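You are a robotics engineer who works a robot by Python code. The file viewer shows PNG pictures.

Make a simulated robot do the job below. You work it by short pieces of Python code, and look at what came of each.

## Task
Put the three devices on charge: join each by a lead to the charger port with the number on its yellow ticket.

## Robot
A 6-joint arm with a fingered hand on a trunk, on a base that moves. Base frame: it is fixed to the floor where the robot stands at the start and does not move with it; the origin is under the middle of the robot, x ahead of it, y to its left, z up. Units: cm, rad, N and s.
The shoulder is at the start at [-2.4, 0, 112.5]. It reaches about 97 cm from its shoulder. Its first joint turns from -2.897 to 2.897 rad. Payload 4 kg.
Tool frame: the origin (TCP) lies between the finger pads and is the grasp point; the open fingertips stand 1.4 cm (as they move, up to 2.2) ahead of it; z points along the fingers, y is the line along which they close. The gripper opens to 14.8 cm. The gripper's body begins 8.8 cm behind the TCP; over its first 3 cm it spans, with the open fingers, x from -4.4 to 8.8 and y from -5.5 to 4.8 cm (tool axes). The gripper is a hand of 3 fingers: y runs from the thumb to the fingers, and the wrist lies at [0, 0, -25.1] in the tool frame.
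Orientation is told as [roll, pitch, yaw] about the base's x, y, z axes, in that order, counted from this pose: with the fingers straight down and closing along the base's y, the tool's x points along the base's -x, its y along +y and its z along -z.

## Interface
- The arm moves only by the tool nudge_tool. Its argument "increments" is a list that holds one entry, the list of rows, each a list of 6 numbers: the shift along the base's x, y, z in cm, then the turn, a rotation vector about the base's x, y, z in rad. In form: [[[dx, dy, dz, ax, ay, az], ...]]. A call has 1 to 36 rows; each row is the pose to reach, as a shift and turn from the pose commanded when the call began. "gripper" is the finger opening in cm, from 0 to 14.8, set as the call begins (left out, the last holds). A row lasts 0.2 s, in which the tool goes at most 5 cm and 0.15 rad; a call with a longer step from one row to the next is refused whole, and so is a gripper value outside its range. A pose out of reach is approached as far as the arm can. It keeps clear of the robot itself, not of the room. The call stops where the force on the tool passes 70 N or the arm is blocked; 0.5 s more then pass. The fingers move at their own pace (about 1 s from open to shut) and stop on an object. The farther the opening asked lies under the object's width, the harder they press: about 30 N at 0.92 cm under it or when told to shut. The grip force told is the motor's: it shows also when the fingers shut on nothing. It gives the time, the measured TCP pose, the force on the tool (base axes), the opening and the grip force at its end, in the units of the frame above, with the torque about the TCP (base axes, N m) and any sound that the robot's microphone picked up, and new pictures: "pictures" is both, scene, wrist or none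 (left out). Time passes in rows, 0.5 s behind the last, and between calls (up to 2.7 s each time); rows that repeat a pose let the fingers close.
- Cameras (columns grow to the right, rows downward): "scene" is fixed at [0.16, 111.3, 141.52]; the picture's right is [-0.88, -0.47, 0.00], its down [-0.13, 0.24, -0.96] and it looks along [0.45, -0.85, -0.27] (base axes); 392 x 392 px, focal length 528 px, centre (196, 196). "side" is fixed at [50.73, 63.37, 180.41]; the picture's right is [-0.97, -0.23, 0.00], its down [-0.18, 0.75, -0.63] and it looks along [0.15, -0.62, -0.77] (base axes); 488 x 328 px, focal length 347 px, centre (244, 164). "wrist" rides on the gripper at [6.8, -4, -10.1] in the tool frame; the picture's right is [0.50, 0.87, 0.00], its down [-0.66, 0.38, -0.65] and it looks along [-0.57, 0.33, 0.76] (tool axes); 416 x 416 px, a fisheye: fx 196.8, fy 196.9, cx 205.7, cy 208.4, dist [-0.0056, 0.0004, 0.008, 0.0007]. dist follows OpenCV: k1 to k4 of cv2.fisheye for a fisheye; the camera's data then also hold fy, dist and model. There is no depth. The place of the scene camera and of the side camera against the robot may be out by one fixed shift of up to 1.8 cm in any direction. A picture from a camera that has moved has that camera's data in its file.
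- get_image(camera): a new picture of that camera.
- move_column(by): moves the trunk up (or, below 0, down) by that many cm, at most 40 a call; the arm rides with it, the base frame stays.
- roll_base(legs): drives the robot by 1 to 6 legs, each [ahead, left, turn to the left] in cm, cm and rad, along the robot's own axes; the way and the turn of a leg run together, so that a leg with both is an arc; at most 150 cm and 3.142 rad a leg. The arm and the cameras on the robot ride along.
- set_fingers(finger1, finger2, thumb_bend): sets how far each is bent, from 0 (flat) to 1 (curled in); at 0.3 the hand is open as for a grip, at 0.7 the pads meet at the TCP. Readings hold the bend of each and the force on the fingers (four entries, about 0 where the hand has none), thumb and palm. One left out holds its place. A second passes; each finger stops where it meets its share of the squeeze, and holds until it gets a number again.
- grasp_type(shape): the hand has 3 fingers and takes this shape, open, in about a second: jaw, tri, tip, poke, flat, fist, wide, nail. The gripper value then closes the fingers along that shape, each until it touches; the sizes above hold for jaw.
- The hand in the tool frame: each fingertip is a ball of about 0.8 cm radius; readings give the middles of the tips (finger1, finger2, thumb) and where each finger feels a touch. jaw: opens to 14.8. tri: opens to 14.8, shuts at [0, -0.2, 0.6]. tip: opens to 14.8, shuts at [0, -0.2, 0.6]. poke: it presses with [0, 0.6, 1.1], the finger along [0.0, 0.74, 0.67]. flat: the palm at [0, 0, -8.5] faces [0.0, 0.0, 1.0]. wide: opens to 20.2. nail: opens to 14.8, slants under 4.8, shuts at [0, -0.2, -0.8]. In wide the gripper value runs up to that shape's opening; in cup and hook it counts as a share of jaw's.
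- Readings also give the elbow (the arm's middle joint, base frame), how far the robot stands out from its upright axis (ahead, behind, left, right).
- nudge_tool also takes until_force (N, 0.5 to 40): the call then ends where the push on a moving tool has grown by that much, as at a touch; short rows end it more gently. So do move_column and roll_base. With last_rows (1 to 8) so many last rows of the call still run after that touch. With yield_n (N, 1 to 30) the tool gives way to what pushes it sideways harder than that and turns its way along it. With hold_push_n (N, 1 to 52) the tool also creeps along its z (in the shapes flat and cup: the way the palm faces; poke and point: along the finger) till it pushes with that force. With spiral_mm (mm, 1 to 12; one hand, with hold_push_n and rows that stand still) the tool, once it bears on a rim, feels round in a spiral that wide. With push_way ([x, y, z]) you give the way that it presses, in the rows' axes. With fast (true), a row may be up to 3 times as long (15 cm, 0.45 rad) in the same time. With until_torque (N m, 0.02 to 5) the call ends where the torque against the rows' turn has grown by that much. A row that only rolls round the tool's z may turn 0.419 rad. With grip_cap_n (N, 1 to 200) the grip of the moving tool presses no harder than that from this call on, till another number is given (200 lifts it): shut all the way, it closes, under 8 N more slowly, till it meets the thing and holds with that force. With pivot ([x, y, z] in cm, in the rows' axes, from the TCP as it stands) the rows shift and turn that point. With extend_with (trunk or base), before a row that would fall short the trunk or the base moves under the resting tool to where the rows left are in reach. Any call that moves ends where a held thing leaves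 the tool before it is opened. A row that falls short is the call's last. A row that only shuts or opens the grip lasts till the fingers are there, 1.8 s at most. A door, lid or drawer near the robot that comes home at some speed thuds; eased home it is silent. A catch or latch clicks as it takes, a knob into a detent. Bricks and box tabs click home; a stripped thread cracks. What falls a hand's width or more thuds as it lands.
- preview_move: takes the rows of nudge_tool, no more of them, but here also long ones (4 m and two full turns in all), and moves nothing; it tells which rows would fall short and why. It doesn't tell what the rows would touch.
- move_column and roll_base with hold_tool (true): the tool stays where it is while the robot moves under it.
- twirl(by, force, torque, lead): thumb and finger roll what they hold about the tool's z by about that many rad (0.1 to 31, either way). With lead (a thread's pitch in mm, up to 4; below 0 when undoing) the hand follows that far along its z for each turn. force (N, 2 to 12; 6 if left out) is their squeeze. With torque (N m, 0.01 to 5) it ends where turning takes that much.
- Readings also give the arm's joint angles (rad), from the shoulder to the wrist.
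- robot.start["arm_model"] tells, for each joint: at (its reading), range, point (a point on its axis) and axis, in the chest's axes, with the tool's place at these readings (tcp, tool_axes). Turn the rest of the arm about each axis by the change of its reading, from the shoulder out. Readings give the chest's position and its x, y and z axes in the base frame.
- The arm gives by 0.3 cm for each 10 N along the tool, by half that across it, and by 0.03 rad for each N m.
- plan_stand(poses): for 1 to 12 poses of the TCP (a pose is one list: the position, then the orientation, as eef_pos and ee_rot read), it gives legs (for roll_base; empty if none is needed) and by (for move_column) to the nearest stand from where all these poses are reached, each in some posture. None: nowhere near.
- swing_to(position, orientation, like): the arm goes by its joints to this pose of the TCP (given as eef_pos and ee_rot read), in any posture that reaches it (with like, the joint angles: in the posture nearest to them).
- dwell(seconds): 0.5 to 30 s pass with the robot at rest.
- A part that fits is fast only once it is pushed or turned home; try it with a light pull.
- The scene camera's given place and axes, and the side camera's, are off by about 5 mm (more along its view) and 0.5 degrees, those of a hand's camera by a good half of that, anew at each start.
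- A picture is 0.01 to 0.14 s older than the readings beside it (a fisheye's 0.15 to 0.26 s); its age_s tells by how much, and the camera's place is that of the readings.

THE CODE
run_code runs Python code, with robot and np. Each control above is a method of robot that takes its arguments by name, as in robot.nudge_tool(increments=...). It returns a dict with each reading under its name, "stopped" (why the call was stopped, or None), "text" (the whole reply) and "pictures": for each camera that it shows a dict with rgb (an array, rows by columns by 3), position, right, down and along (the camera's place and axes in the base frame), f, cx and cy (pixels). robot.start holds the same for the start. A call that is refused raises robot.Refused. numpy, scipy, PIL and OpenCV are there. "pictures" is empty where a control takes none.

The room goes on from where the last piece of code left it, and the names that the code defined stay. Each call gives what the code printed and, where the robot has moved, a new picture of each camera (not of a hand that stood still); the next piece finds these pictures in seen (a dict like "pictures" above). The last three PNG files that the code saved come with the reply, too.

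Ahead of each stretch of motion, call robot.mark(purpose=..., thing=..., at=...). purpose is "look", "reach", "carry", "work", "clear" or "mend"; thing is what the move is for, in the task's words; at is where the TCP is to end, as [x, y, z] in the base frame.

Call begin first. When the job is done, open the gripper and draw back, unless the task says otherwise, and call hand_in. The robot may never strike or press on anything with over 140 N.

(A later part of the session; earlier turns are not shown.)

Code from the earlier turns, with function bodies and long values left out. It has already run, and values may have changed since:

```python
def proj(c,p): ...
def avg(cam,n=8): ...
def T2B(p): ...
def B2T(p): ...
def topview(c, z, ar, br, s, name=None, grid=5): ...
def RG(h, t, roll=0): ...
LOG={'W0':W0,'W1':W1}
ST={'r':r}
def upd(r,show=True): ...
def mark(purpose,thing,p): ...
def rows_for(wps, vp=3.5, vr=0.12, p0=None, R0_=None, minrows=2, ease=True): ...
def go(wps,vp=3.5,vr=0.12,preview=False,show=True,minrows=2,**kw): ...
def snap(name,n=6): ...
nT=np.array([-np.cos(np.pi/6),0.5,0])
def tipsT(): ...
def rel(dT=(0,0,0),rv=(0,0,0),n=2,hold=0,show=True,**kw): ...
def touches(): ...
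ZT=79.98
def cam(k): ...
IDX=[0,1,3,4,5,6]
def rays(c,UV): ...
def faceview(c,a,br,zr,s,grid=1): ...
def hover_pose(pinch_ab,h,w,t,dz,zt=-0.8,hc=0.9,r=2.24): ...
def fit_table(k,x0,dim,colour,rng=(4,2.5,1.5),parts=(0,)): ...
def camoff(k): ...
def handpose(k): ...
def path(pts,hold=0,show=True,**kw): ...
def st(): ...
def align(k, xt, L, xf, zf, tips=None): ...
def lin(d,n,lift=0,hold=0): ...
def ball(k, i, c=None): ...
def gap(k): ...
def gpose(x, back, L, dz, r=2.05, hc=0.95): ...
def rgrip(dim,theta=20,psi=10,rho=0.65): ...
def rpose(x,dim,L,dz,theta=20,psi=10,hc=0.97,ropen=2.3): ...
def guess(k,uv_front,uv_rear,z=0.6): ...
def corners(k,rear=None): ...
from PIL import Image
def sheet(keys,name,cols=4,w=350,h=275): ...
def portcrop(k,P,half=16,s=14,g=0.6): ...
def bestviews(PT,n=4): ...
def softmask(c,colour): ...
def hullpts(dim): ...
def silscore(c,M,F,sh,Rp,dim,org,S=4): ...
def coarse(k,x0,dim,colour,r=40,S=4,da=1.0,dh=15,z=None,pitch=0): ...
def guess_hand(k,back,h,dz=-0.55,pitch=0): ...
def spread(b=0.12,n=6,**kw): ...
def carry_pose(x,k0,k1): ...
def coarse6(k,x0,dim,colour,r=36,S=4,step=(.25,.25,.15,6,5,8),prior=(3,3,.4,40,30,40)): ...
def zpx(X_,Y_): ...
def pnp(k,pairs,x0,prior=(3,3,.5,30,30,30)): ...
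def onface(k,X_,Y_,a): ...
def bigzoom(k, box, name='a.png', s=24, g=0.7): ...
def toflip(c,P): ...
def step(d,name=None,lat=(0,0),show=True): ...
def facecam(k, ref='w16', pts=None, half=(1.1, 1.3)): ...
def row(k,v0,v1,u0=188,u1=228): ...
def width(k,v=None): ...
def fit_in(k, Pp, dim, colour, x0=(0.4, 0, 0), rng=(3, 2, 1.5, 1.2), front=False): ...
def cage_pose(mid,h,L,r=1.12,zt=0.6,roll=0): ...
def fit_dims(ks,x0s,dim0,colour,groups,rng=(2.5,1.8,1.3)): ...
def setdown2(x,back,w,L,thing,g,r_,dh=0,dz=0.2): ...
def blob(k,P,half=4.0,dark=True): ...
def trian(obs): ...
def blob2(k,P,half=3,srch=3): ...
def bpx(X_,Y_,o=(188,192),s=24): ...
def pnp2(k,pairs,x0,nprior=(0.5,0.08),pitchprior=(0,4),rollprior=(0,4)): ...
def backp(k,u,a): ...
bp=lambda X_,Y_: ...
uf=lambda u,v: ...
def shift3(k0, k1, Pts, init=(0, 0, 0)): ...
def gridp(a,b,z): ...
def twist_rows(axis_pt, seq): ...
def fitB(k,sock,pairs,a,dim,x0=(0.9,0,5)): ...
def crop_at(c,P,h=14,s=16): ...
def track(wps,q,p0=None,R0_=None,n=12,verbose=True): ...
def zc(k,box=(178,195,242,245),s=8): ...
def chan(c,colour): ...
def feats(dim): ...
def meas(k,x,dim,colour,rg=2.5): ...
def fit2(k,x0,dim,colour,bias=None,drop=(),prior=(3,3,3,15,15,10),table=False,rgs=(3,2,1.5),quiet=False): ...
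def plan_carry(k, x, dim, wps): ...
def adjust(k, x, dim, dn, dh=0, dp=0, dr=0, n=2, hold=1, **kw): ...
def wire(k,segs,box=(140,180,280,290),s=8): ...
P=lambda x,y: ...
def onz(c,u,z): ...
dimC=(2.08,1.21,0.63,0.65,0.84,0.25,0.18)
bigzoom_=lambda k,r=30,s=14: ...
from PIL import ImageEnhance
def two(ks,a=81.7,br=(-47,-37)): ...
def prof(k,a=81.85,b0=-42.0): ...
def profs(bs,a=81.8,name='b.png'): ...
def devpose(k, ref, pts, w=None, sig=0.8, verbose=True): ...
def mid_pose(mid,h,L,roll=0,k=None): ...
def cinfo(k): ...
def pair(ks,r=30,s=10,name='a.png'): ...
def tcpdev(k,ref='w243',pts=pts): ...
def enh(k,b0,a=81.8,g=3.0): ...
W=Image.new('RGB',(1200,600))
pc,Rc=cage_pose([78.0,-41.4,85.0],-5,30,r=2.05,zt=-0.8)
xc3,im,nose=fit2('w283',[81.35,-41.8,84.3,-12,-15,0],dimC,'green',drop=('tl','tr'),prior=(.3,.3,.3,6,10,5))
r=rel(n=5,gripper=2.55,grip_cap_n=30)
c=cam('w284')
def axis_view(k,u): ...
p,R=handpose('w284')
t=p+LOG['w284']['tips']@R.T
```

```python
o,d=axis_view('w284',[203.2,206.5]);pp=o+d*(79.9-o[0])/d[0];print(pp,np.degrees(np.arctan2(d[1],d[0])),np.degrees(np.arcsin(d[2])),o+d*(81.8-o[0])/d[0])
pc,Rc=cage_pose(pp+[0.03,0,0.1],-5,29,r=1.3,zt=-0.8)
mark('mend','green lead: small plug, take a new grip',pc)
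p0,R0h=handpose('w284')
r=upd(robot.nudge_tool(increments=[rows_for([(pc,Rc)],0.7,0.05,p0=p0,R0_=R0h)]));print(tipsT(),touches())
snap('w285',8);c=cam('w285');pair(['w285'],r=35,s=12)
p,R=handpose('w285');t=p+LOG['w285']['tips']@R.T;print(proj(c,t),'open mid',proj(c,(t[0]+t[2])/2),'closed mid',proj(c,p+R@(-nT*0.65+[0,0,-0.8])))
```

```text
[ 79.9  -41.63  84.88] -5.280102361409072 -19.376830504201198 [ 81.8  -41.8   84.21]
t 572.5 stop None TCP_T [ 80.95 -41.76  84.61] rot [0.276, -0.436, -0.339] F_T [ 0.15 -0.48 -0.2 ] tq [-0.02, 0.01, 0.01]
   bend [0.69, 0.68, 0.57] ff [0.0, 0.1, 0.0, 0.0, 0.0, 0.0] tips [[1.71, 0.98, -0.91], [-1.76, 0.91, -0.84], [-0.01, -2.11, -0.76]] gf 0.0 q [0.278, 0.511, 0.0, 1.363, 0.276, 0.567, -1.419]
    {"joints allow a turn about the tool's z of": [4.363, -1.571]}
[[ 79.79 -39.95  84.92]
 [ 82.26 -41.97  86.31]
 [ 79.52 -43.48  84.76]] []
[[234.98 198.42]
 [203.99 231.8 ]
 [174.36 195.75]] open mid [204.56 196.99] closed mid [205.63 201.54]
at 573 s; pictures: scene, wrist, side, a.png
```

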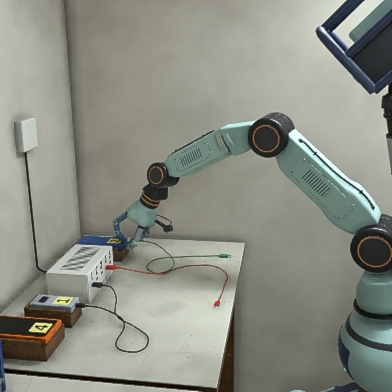

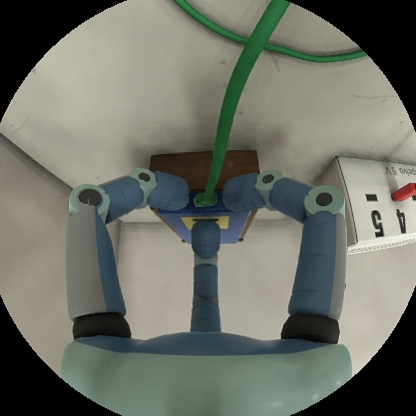

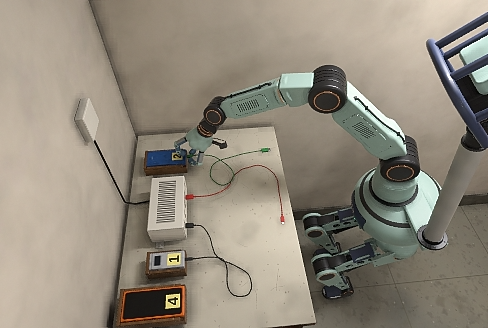

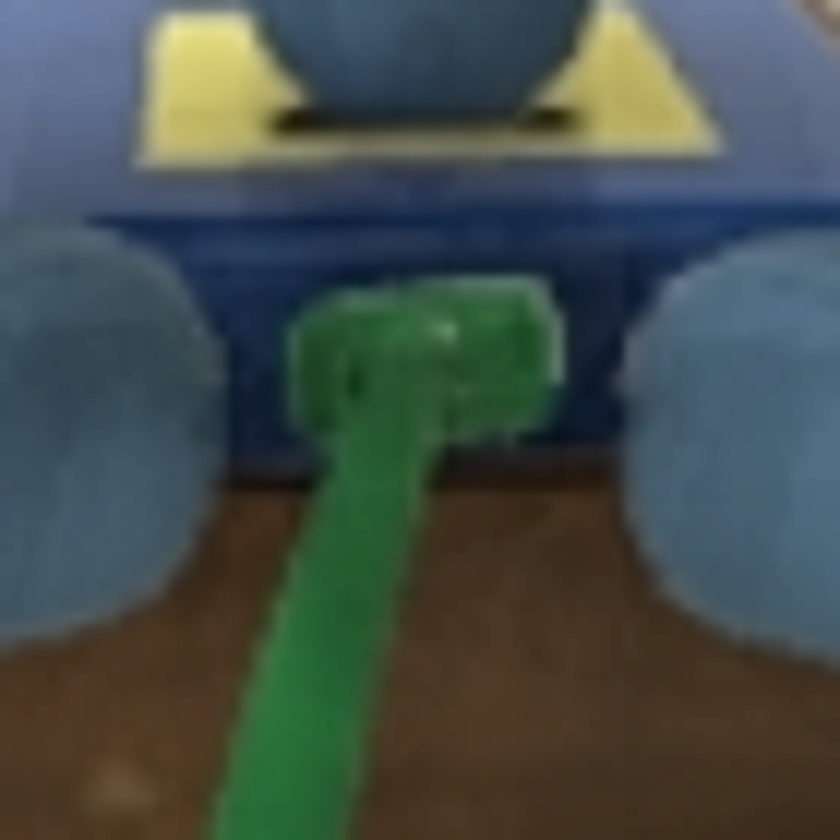

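```python
r=rel((0,0,0.06),n=8,gripper=0.7,grip_cap_n=6);print(tipsT(),touches());st()
snap('w286',8);pair(['w285','w286'])
```

```text
t 575.0 stop None TCP_T [ 80.92 -41.71  84.59] rot [0.276, -0.436, -0.339] F_T [0.07 0.82 0.4 ] tq [0.0, -0.01, 0.0]
   bend [0.72, 0.75, 0.6] ff [4.8, 0.0, 0.1, 0.0, 5.0, 0.0] tips [[1.06, 0.79, -0.88], [-0.69, 0.38, -1.2], [-0.03, -1.44, -0.89]] gf 6.6 q [0.278, 0.51, 0.0, 1.363, 0.276, 0.569, -1.419]
    {'touch': [[0.76, 0.32, -0.98], None, [0.27, -0.93, -0.69]], "joints allow a turn about the tool's z of": [4.363, -1.571]}
[[ 80.14 -40.43  85.1 ]
 [ 81.01 -41.74  86.02]
 [ 79.77 -42.88  85.02]] [[80.06, -40.98, 85.2], None, [79.91, -42.3, 84.85]]
   dist 2.48 r [1.32 0.79 1.44] n0 [-0.3  -0.47 -0.1 ] n2 [0.3  0.51 0.2 ]
at 575 s; pictures: scene, wrist, side, a.png
```

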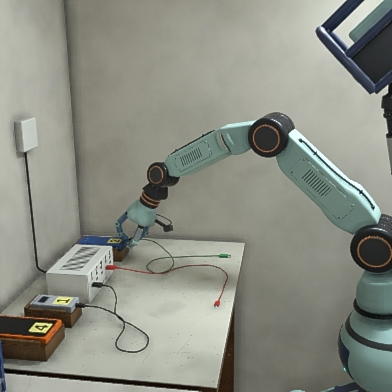

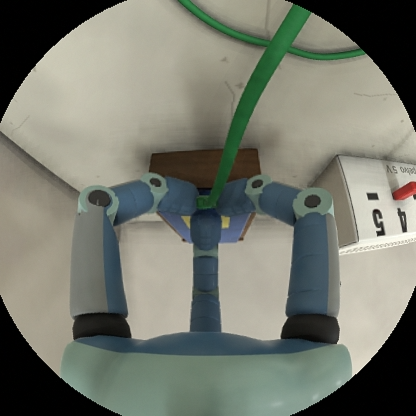

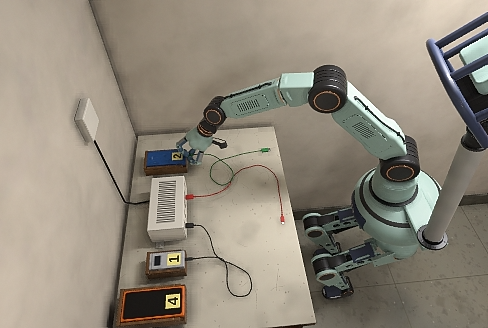

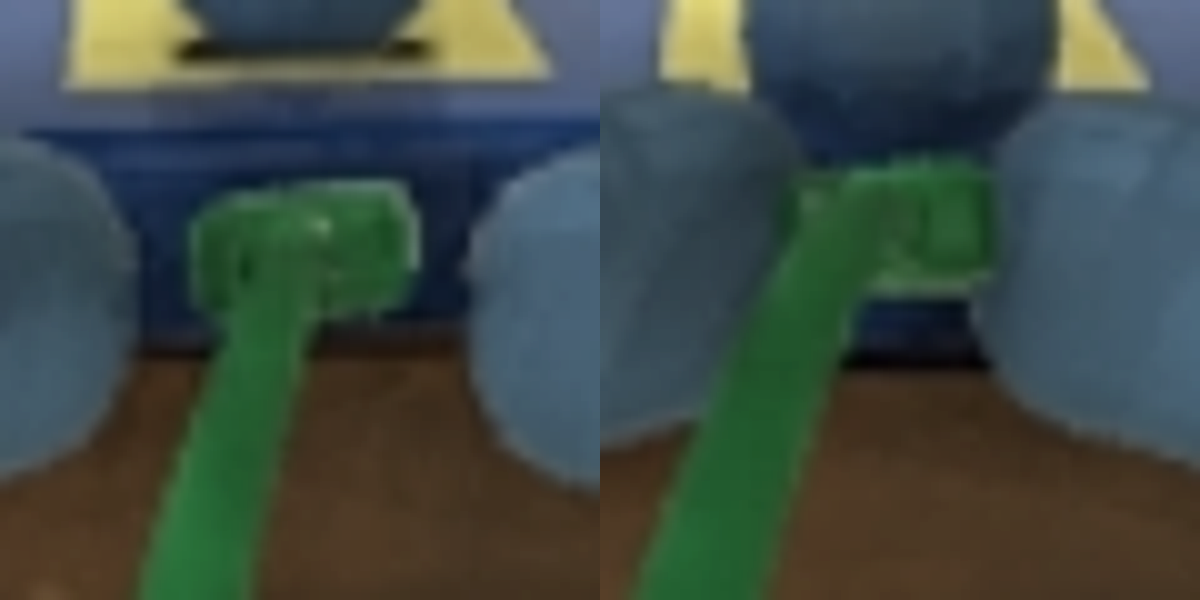

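```python
p0,R0h=handpose('w286');t=LOG['w286']['tips'];m=(t[0]+t[2])/2;m0=B2T(p0+R0h@m);print(m0)
wps=[mid_pose(m0+[-0.08,-0.1,-0.39],-2.5,32.5,k='w286'),mid_pose(m0+[-0.08,-0.2,-0.8],0,36,k='w286')]
out=track(wps,np.array(ST['r']['joint angles']))
mark('mend','green lead: level the small plug in the socket',wps[-1][0])
r=upd(robot.nudge_tool(increments=[rows_for(wps,0.3,0.035,p0=p0,R0_=R0h)]));print(tipsT(),touches());st()
snap('w287',8);pair(['w286','w287'])
```

```text
[ 79.91 -41.53  85.1 ]
[ 80.8 -41.7  84.3] [ 0.29  0.49  1.44  0.41  0.48 -1.59] err 0.00 min|q5| 0.48 max step 0.02
[ 80.8 -41.7  83.9] [ 0.31  0.48  1.49  0.61  0.41 -1.83] err 0.00 min|q5| 0.41 max step 0.02
t 576.7 stop None TCP_T [ 80.84 -41.88  84.15] rot [0.343, -0.533, -0.288] F_T [-2.32 -1.21  2.9 ] tq [-0.01, -0.01, 0.01]
   bend [0.72, 0.76, 0.6] ff [5.6, 2.9, 0.0, 0.0, 6.3, 0.1] tips [[1.2, 0.53, -0.97], [-0.69, 0.38, -1.2], [-0.03, -1.44, -0.89]] gf 5.9 q [0.305, 0.485, 0.0, 1.482, 0.583, 0.419, -1.799]
    {'touch': [[0.88, 0.13, -0.87], [-0.33, -0.19, -0.44], [0.24, -0.87, -0.83]], "joints allow a turn about the tool's z of": [4.712, -1.222]}
[[ 79.65 -40.81  84.48]
 [ 80.78 -41.89  85.58]
 [ 79.75 -43.14  84.47]] [[79.77, -41.32, 84.45], [80.73, -42.21, 84.62], [79.83, -42.51, 84.45]]
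   dist 2.32 r [1.31 0.79 1.44] n0 [-0.32 -0.4   0.1 ] n2 [0.27 0.57 0.06]
at 577 s; pictures: scene, wrist, side, a.png
```

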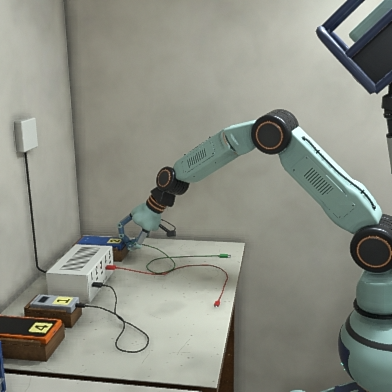

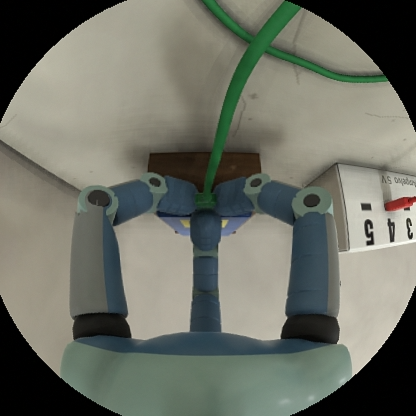

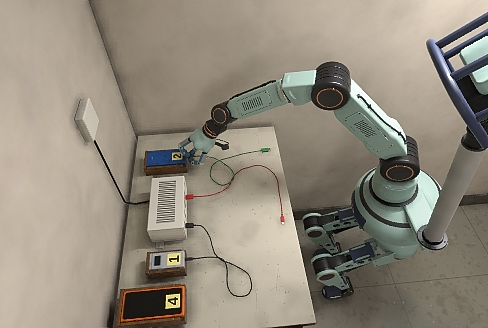

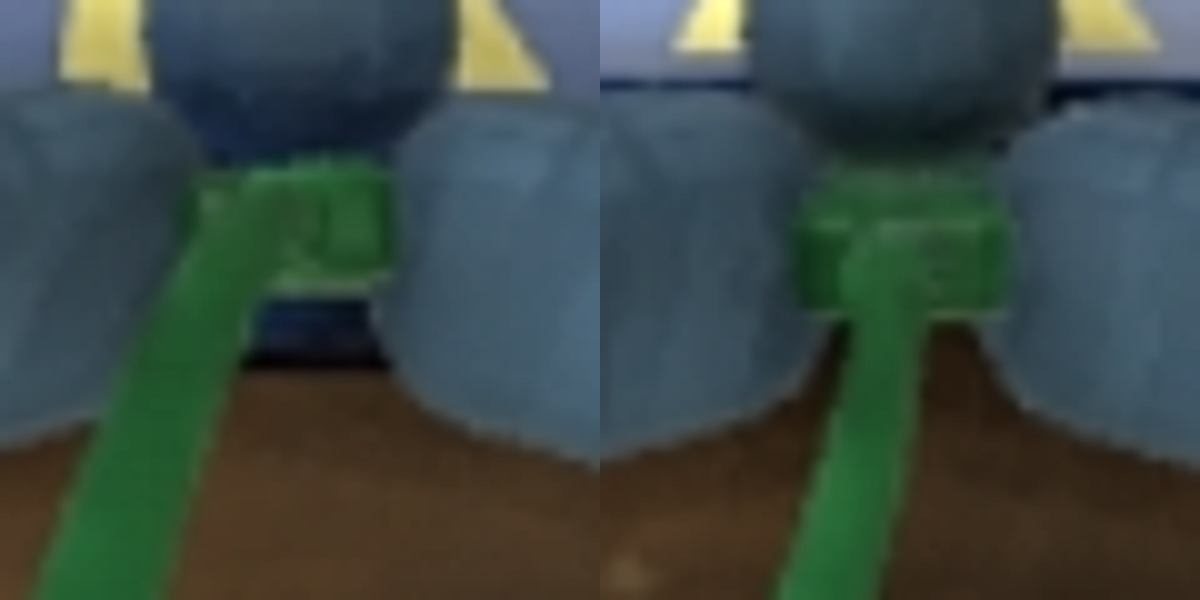

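```python
o,d=axis_view('w287',[205,197.7]);print(o,o+d*(79.3-o[0])/d[0],np.degrees(np.arcsin(d[2])))
W=Image.new('RGB',(1400,630))
for i,k in enumerate(['w270','w287']):W.paste(faceview(cam(k),81.75,(-47,-37),(78,87),70),(700*i,0))
ImageEnhance.Brightness(W).enhance(1.4).save('a.png')
```

```text
[ 68.45 -41.89  87.41] [ 79.3  -41.91  84.3 ] -15.966883226251005
at 577 s; pictures: a.png
```

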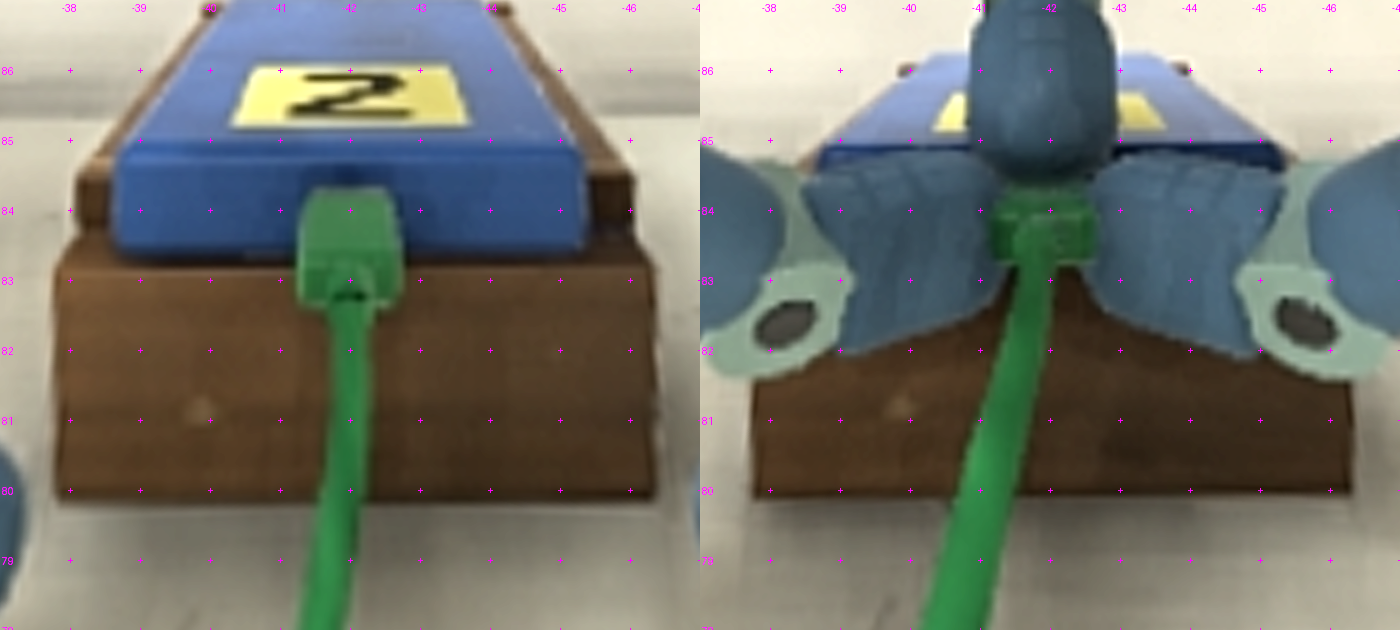

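```python
mark('work','green lead: press the small plug home in device 2',T2B([81.3,-41.95,84.05]))
r=path([[0,-0.04,-0.05],[0.02,-0.07,-0.1],[0.08,-0.07,-0.1],[0.2,-0.07,-0.1],[0.35,-0.07,-0.1]],hold=1,grip_cap_n=16);print(tipsT(),touches(),[l for l in r['text'].split('\n') if 'hear' in l]);st()
snap('w288',8);pair(['w287','w288'])
ImageEnhance.Brightness(faceview(cam('w288'),79.4,(-45,-39),(81,87),120)).enhance(1.4).save('b.png')
```

```text
t 577.9 stop None TCP_T [ 81.16 -41.98  83.96] rot [0.342, -0.53, -0.285] F_T [-6.67  0.29  1.7 ] tq [0.01, -0.09, -0.01]
   bend [0.73, 0.78, 0.6] ff [11.0, 5.8, 0.0, 0.0, 11.2, 0.0] tips [[1.2, 0.53, -0.97], [-0.26, 0.14, -1.47], [-0.03, -1.44, -0.89]] gf 10.8 q [0.307, 0.492, 0.0, 1.471, 0.581, 0.424, -1.799]
    {'touch': [[0.87, 0.2, -0.92], [0.04, -0.41, -0.96], [0.26, -0.93, -0.88]], "joints allow a turn about the tool's z of": [4.712, -1.222]}
[[ 79.97 -40.92  84.3 ]
 [ 80.55 -41.99  85.33]
 [ 80.08 -43.24  84.28]] [[80.1, -41.37, 84.33], [80.41, -42.31, 84.6], [80.09, -42.65, 84.27]] []
   dist 2.32 r [1.31 0.3  1.44] n0 [-0.33 -0.33  0.05] n2 [0.29 0.51 0.01]
at 578 s; pictures: scene, wrist, side, a.png, b.png
```

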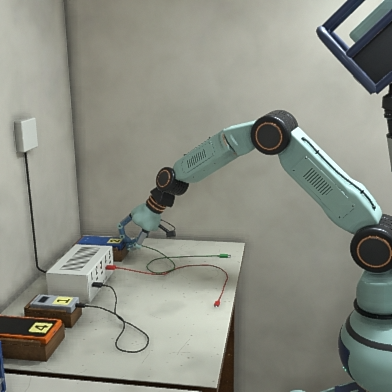

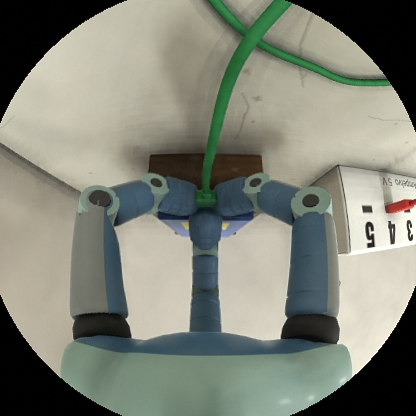

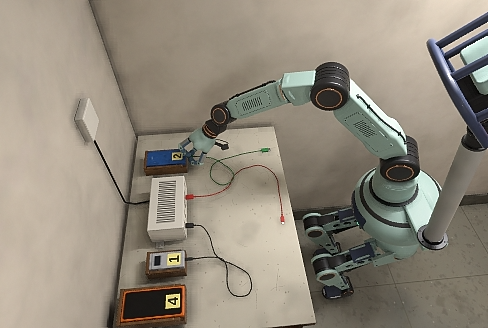

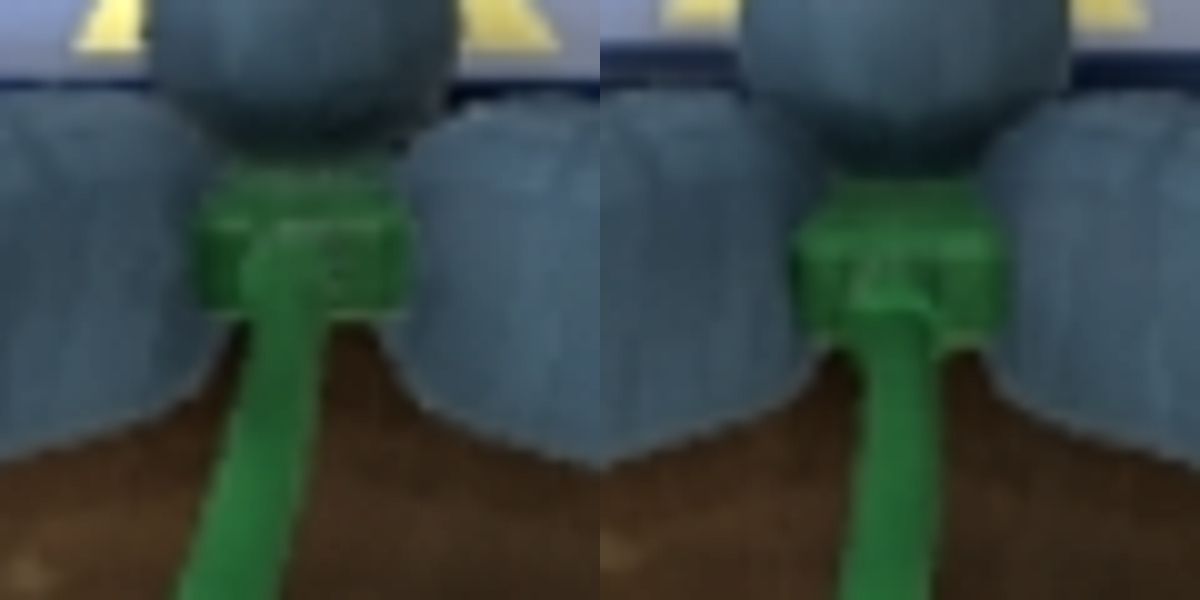

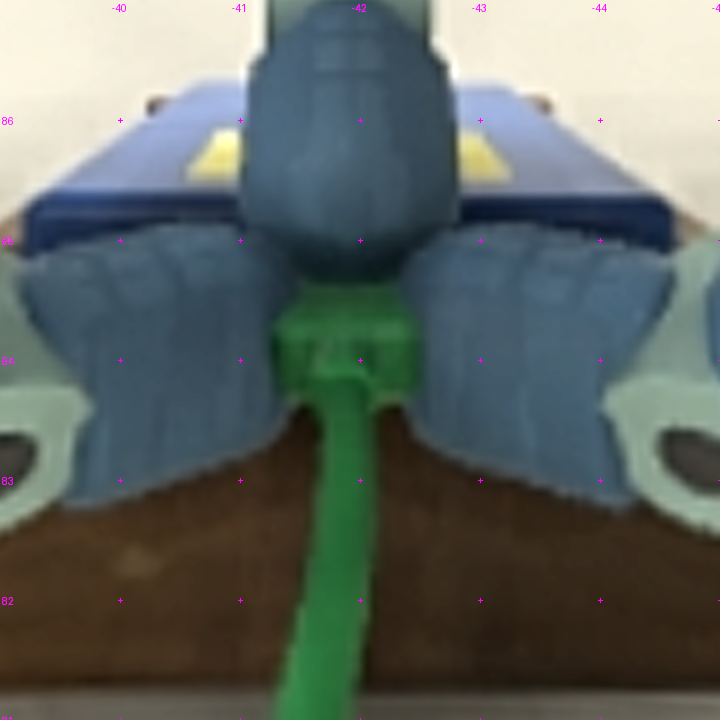

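```python
r=path([[0.15,0,0.03],[0.3,0,0.05],[0.45,0,0.05]],hold=1);print(tipsT(),touches(),[l for l in r['text'].split('\n') if 'hear' in l]);st()
snap('w289',8);pair(['w288','w289'])
ImageEnhance.Brightness(faceview(cam('w289'),79.5,(-45,-39),(81,87),120)).enhance(1.4).save('b.png')
```

```text
t 579.0 stop None TCP_T [ 81.47 -41.96  84.04] rot [0.342, -0.531, -0.288] F_T [-12.    -1.04   2.  ] tq [0.06, -0.04, 0.03]
   bend [0.73, 0.78, 0.6] ff [13.6, 5.6, 0.0, 0.1, 13.7, 0.1] tips [[1.27, 0.46, -0.89], [-0.44, 0.11, -1.41], [-0.03, -1.44, -0.89]] gf 13.2 q [0.305, 0.501, 0.0, 1.454, 0.564, 0.431, -1.778]
    {'touch': [[0.98, 0.08, -0.83], [0.04, -0.5, -0.82], [0.36, -0.96, -0.76]], "joints allow a turn about the tool's z of": [4.712, -1.222]}
[[ 80.25 -40.92  84.25]
 [ 81.   -42.08  85.44]
 [ 80.38 -43.22  84.36]] [[80.33, -41.39, 84.24], [80.76, -42.37, 84.54], [80.38, -42.6, 84.2]] []
   dist 2.30 r [1.35 0.45 1.44] n0 [-0.29 -0.38  0.06] n2 [0.39 0.48 0.13]
at 579 s; pictures: scene, wrist, side, a.png, b.png
```

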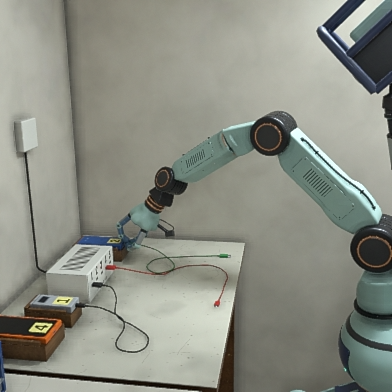

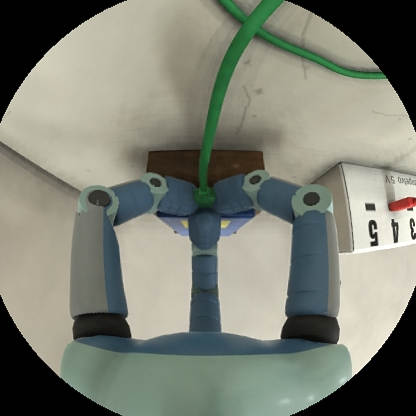

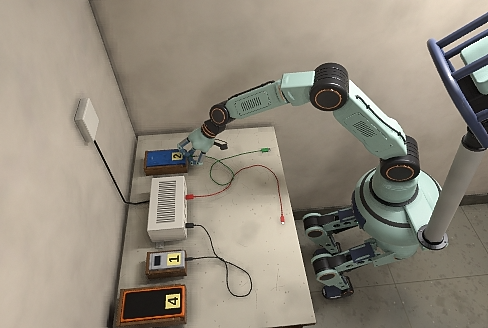

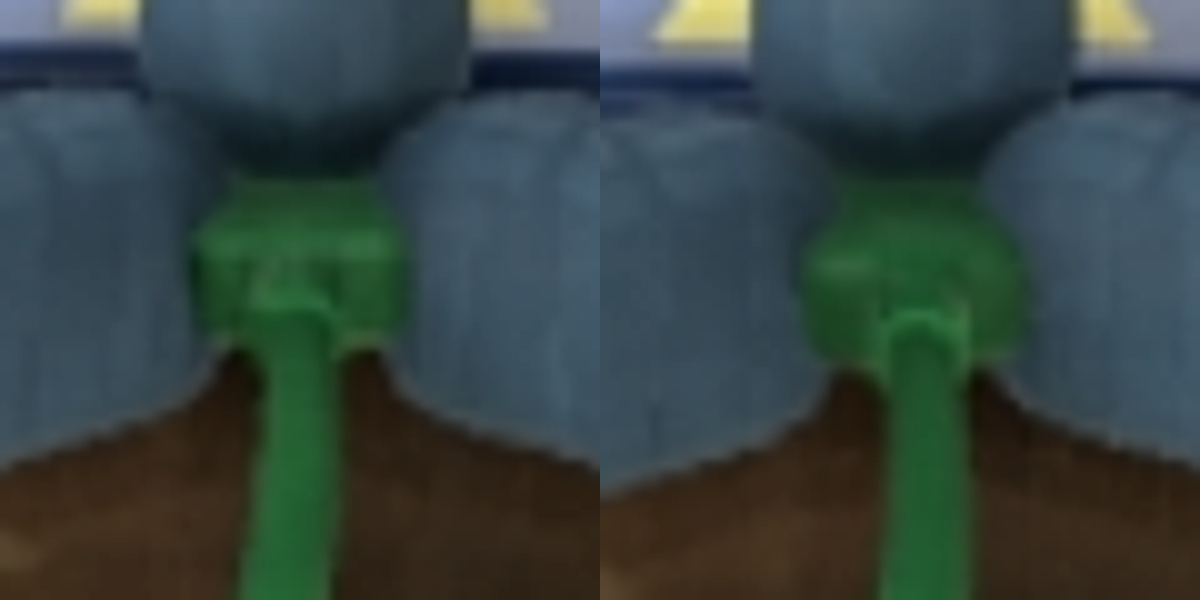

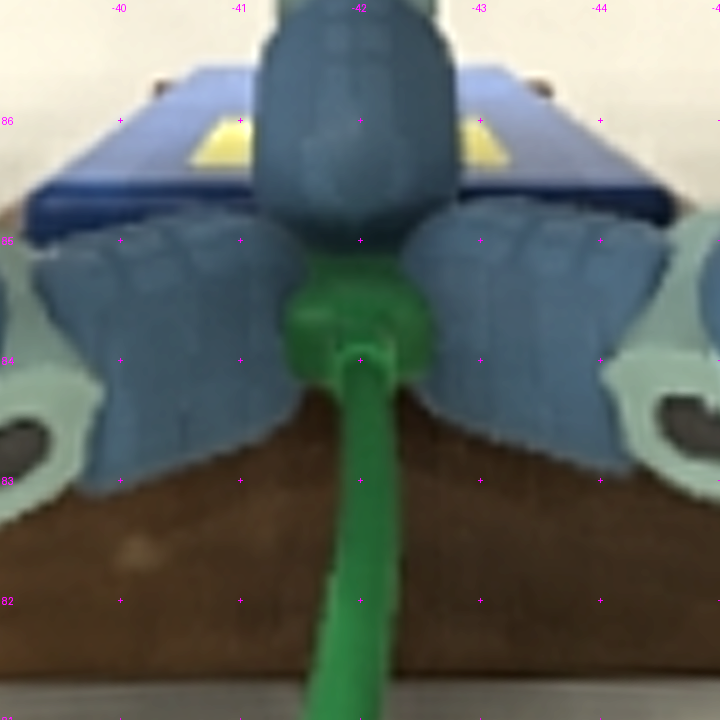

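```python
r=path([[0.12,0.02,0.01],[0.24,0.04,0.02],[0.36,0.04,0.02]],hold=1);print(tipsT(),touches(),[l for l in r['text'].split('\n') if 'hear' in l]);st()
snap('w290',8);pair(['w289','w290'])
ImageEnhance.Brightness(faceview(cam('w290'),79.6,(-45,-39),(81,87),120)).enhance(1.4).save('b.png')
```

```text
t 580.1 stop None TCP_T [ 81.56 -41.98  84.09] rot [0.344, -0.531, -0.288] F_T [-12.75  -0.46   2.9 ] tq [0.02, -0.02, 0.01]
   bend [0.73, 0.78, 0.6] ff [14.6, 10.7, 0.0, 0.0, 15.3, 0.1] tips [[1.27, 0.46, -0.89], [-0.44, 0.11, -1.41], [-0.03, -1.44, -0.89]] gf 15.2 q [0.302, 0.506, 0.0, 1.443, 0.555, 0.435, -1.768]
    {'touch': [[0.98, -0.04, -0.74], [-0.22, -0.1, -0.66], [0.25, -0.97, -0.7]], "joints allow a turn about the tool's z of": [4.712, -1.222], 'heard': 'snap'}
[[ 80.34 -40.94  84.3 ]
 [ 81.09 -42.1   85.49]
 [ 80.48 -43.24  84.41]] [[80.43, -41.52, 84.18], [81.29, -42.18, 84.71], [80.58, -42.69, 84.25]] ['heard: snap']
   dist 2.30 r [1.35 0.45 1.44] n0 [-0.29 -0.5   0.15] n2 [0.28 0.47 0.19]
at 580 s; pictures: scene, wrist, side, a.png, b.png
```

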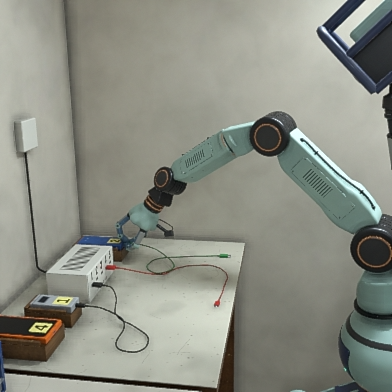

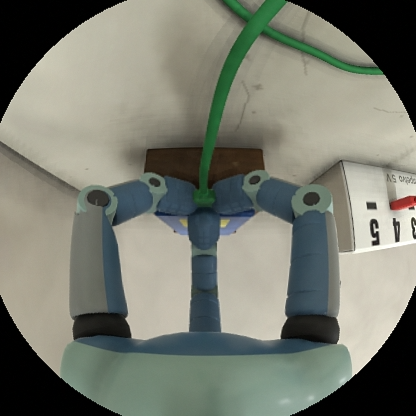

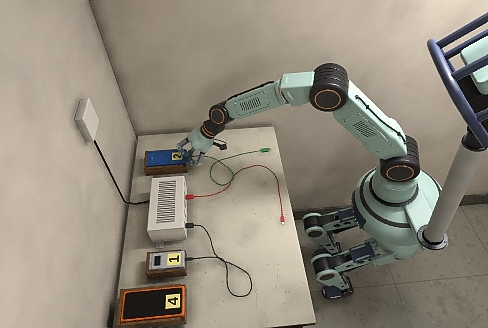

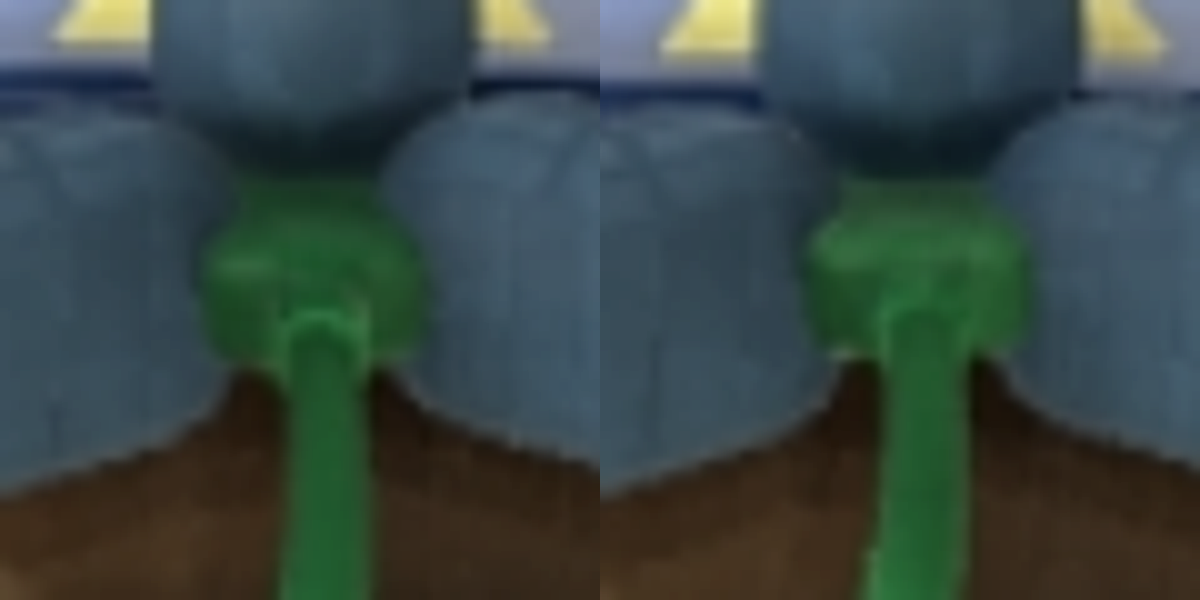

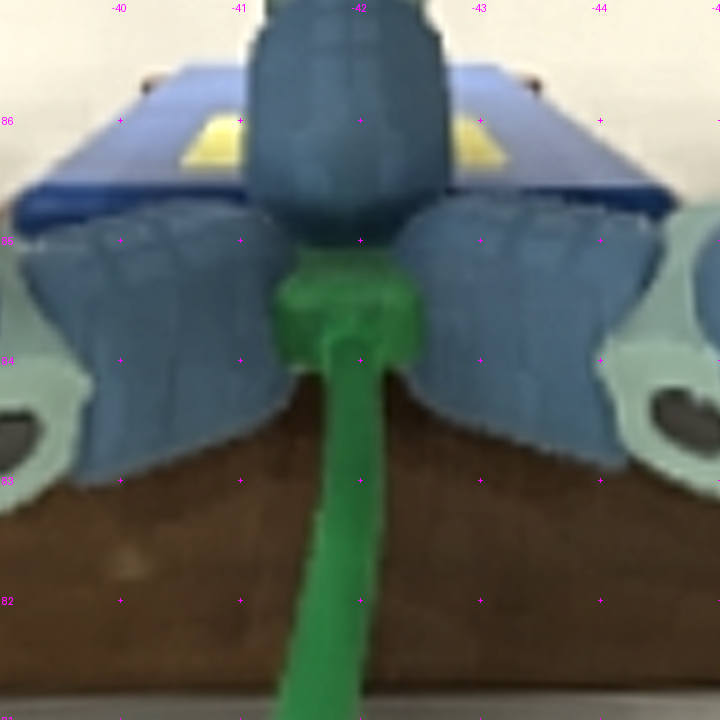

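```python
mark('clear','green lead: small plug in device 2',T2B([78,-41.5,86.5]))
r=rel((-0.6,0,-0.03),n=2);print(tipsT(),touches())
r=path([[0,0,0],[0,0,0],[-0.3,0,0.15],[-1.0,0,0.7],[-2.0,0.2,1.6],[-2.8,0.5,2.4]],gripper=2.6,grip_cap_n=30);print(tipsT(),touches(),[l for l in r['text'].split('\n') if 'hear' in l])
snap('w291',8);c=cam('w291')
ImageEnhance.Brightness(faceview(c,81.8,(-46,-38),(80,86),110)).enhance(1.3).save('a.png')
LOG['s291']=avg('side',8);LOG['sc291']=avg('scene',8)
topview(LOG['s291'],ZT+.3,(44,92),(-60,16),13).save('b.png');topview(LOG['sc291'],ZT+.3,(44,92),(-60,16),13).save('c.png')
```

```text
t 580.8 stop None TCP_T [ 81.42 -41.88  84.14] rot [0.344, -0.533, -0.287] F_T [-0.43 -2.18  2.5 ] tq [0.0, -0.03, 0.02]
   bend [0.73, 0.77, 0.6] ff [13.2, 11.8, 0.0, 0.0, 13.8, 0.0] tips [[1.18, 0.6, -0.92], [-0.47, 0.19, -1.3], [-0.03, -1.44, -0.89]] gf 13.4 q [0.304, 0.496, 0.0, 1.459, 0.569, 0.426, -1.784]
    {'touch': [[0.87, 0.13, -0.76], [0.05, -0.03, -0.72], [0.27, -0.91, -0.67]], "joints allow a turn about the tool's z of": [4.712, -1.222]}
[[ 80.3  -40.77  84.46]
 [ 81.07 -41.94  85.49]
 [ 80.33 -43.14  84.46]] [[80.42, -41.33, 84.35], [80.95, -41.88, 84.69], [80.47, -42.53, 84.28]]
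t 583.1 stop None TCP_T [ 78.68 -41.36  86.27] rot [0.343, -0.534, -0.288] F_T [-0.16 -0.16  0.5 ] tq [-0.01, 0.01, 0.02]
   bend [0.68, 0.68, 0.56] ff [0.0, 0.0, 0.0, 0.0, 0.0, 0.0] tips [[1.84, 1.07, -0.87], [-1.79, 0.95, -0.77], [0.02, -2.02, -0.8]] gf 0.1 q [0.312, 0.4, 0.0, 1.567, 0.593, 0.422, -1.815]
    {"joints allow a turn about the tool's z of": [4.712, -1.222]}
[[ 77.32 -39.5   86.35]
 [ 79.87 -41.43  88.08]
 [ 77.37 -43.09  86.32]] [] []
at 583 s; pictures: scene, wrist, side, a.png, b.png, c.png
```

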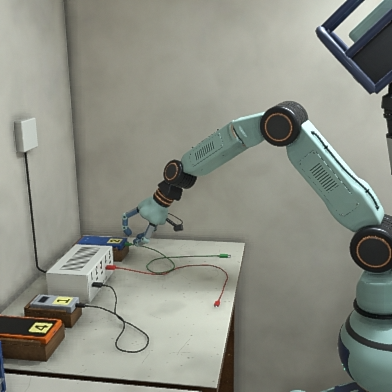

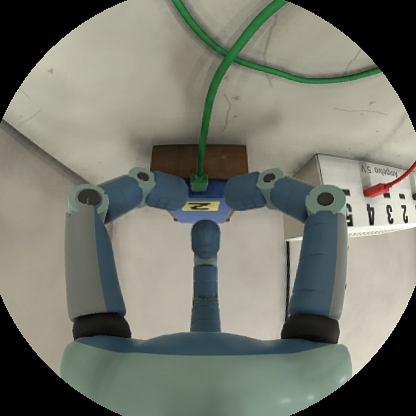

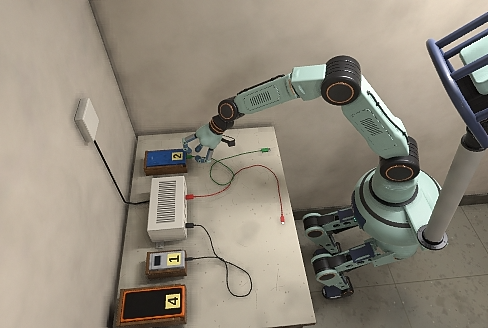

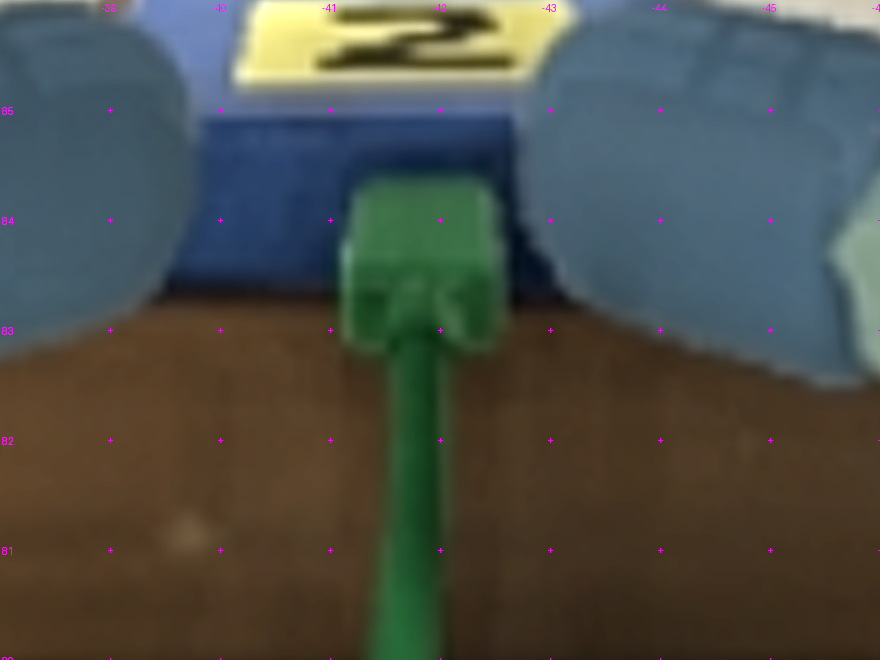

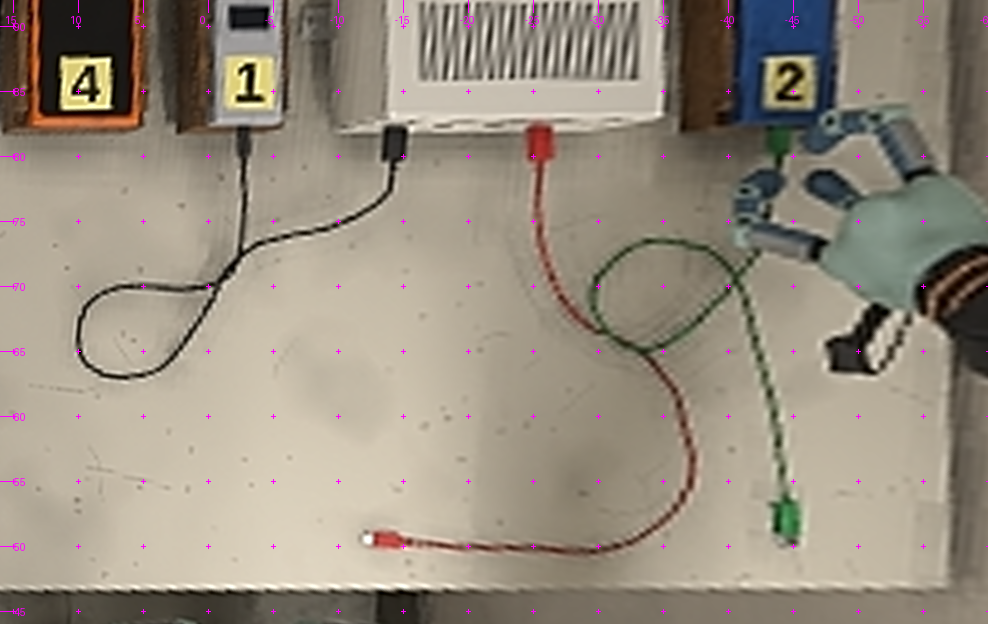

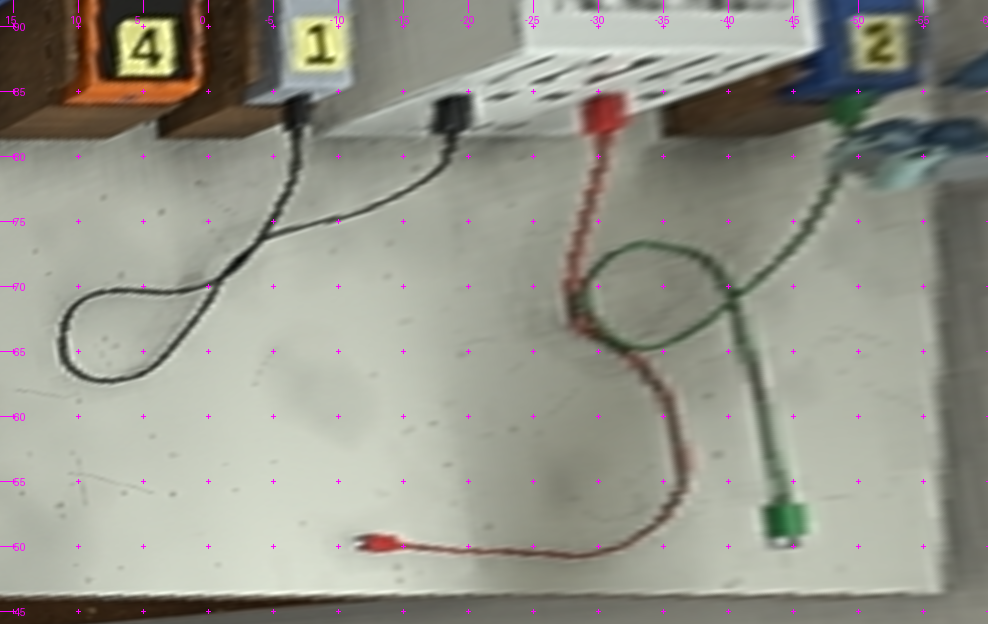

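```python
q=np.array(ST['r']['joint angles'])
for k in ('w233','w237','w239'):
    c=cam(k);topview(c,ZT+.35,(47,54),(-22,-10),60,grid=1).save('a.png' if k=='w233' else 'b.png')
for h,L in ((88,27),(88,22),(88,18),(84,22),(84,27)):
    ph,Rh=hover_pose((50.45,-15.3),h,1.21,L,0.0,r=2.05)
    w=[(T2B([68,-33,90]),RG(25,28)),(T2B([57,-21,88]),RG(62,L)),(ph,Rh)]
    o=track(w,q,verbose=False);print(h,L,o[-1][IDX].round(2))
```

```text
88 27 [ 0.01  0.11  2.19  0.73  0.75 -3.17]
88 22 [-0.05  0.09  2.18  0.59  0.71 -3.01]
88 18 [-0.09  0.09  2.17  0.47  0.68 -2.87]
84 22 [-0.05  0.08  2.2   0.61  0.67 -2.96]
84 27 [ 0.    0.09  2.22  0.76  0.72 -3.13]
at 583 s; pictures: a.png, b.png
```

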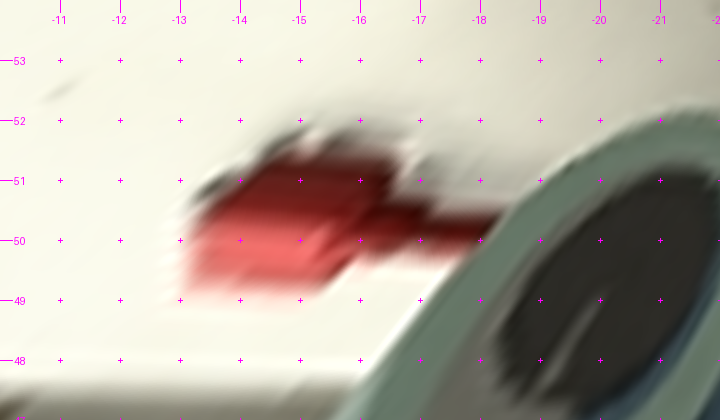

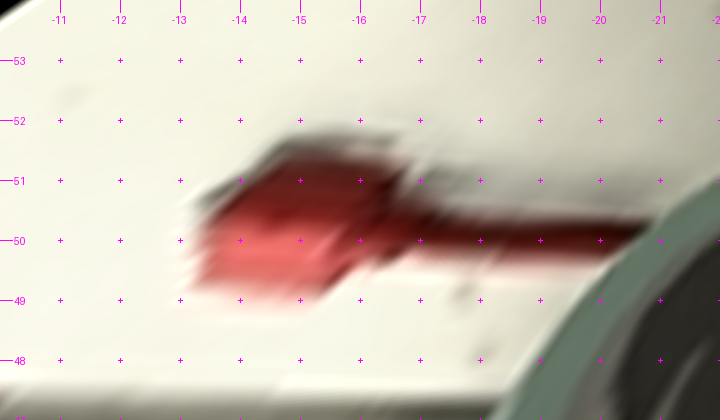

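```python
ph,Rh=hover_pose((50.45,-15.4),86.5,1.21,20,2.0,r=2.05)
w=[(T2B([75,-39,89]),RG(8,32)),(T2B([67,-32,90]),RG(30,26)),(T2B([56,-20.5,88]),RG(66,21)),(ph+[0,0,1.5],RG(84,20)),(ph,Rh)]
o=track(w,q);go(w,vp=3.5,vr=0.13,preview=True)
mark('reach','red lead: small plug',ph)
r=go(w,vp=3.5,vr=0.13);print(tipsT());st()
snap('w292',8);c=cam('w292')
xg=coarse('w292',[50.5,-13.85,87],dimC,'red',da=0.8)
xg,im=fit_table('w292',xg,dimC,'red');im.save('a.png')
topview(c,ZT+.35,(48,53),(-19,-11),110,grid=1).save('b.png')
```

```text
[ 75. -39.  89.] [ 0.32  0.3   1.62  0.58  0.57 -1.91] err 0.00 min|q5| 0.43 max step 0.01
[ 67. -32.  90.] [ 0.28  0.15  1.79  0.58  0.75 -2.22] err 0.00 min|q5| 0.58 max step 0.03
[ 56.  -20.5  88. ] [ 0.09  0.01  2.03  0.51  0.83 -2.63] err 0.00 min|q5| 0.76 max step 0.04
[ 50.5 -14.4  84. ] [-0.07  0.01  2.17  0.49  0.75 -2.81] err 0.00 min|q5| 0.75 max step 0.02
[ 50.5 -14.4  82.5] [-0.07  0.05  2.17  0.51  0.73 -2.88] err 0.00 min|q5| 0.73 max step 0.01
15 every row is in reach
fingertips at the last pose, as now bent (base frame): [[51.1, 1.1, 83.0], [52.0, 4.5, 84.0], [54.6, 2.1, 83.0]]
t 586.5 stop None TCP_T [ 50.44 -14.48  82.68] rot [0.181, -0.298, 1.289] F_T [-0.44 -0.06  0.3 ] tq [-0.02, -0.06, 0.0]
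   bend [0.68, 0.68, 0.56] ff [0.0, 0.0, 0.0, 0.0, 0.0, 0.1] tips [[1.84, 1.07, -0.87], [-1.79, 0.95, -0.77], [0.02, -2.02, -0.8]] gf 0.1 q [-0.066, 0.042, 0.0, 2.168, 0.504, 0.737, -2.876]
    {"joints allow a turn about the tool's z of": [5.76, 0.0]}
[[ 48.51 -15.65  83.14]
 [ 50.62 -12.84  84.09]
 [ 52.1  -15.82  83.08]]
   dist 3.59 r [2.13 2.03 2.02]
coarse [ 50.16 -13.87  84.7 ] 201.3375244140625
w292 shoulder,heading [ 50.17 -13.69  83.7 ] rms 0.67 62
at 586 s; pictures: scene, wrist, side, a.png, b.png
```

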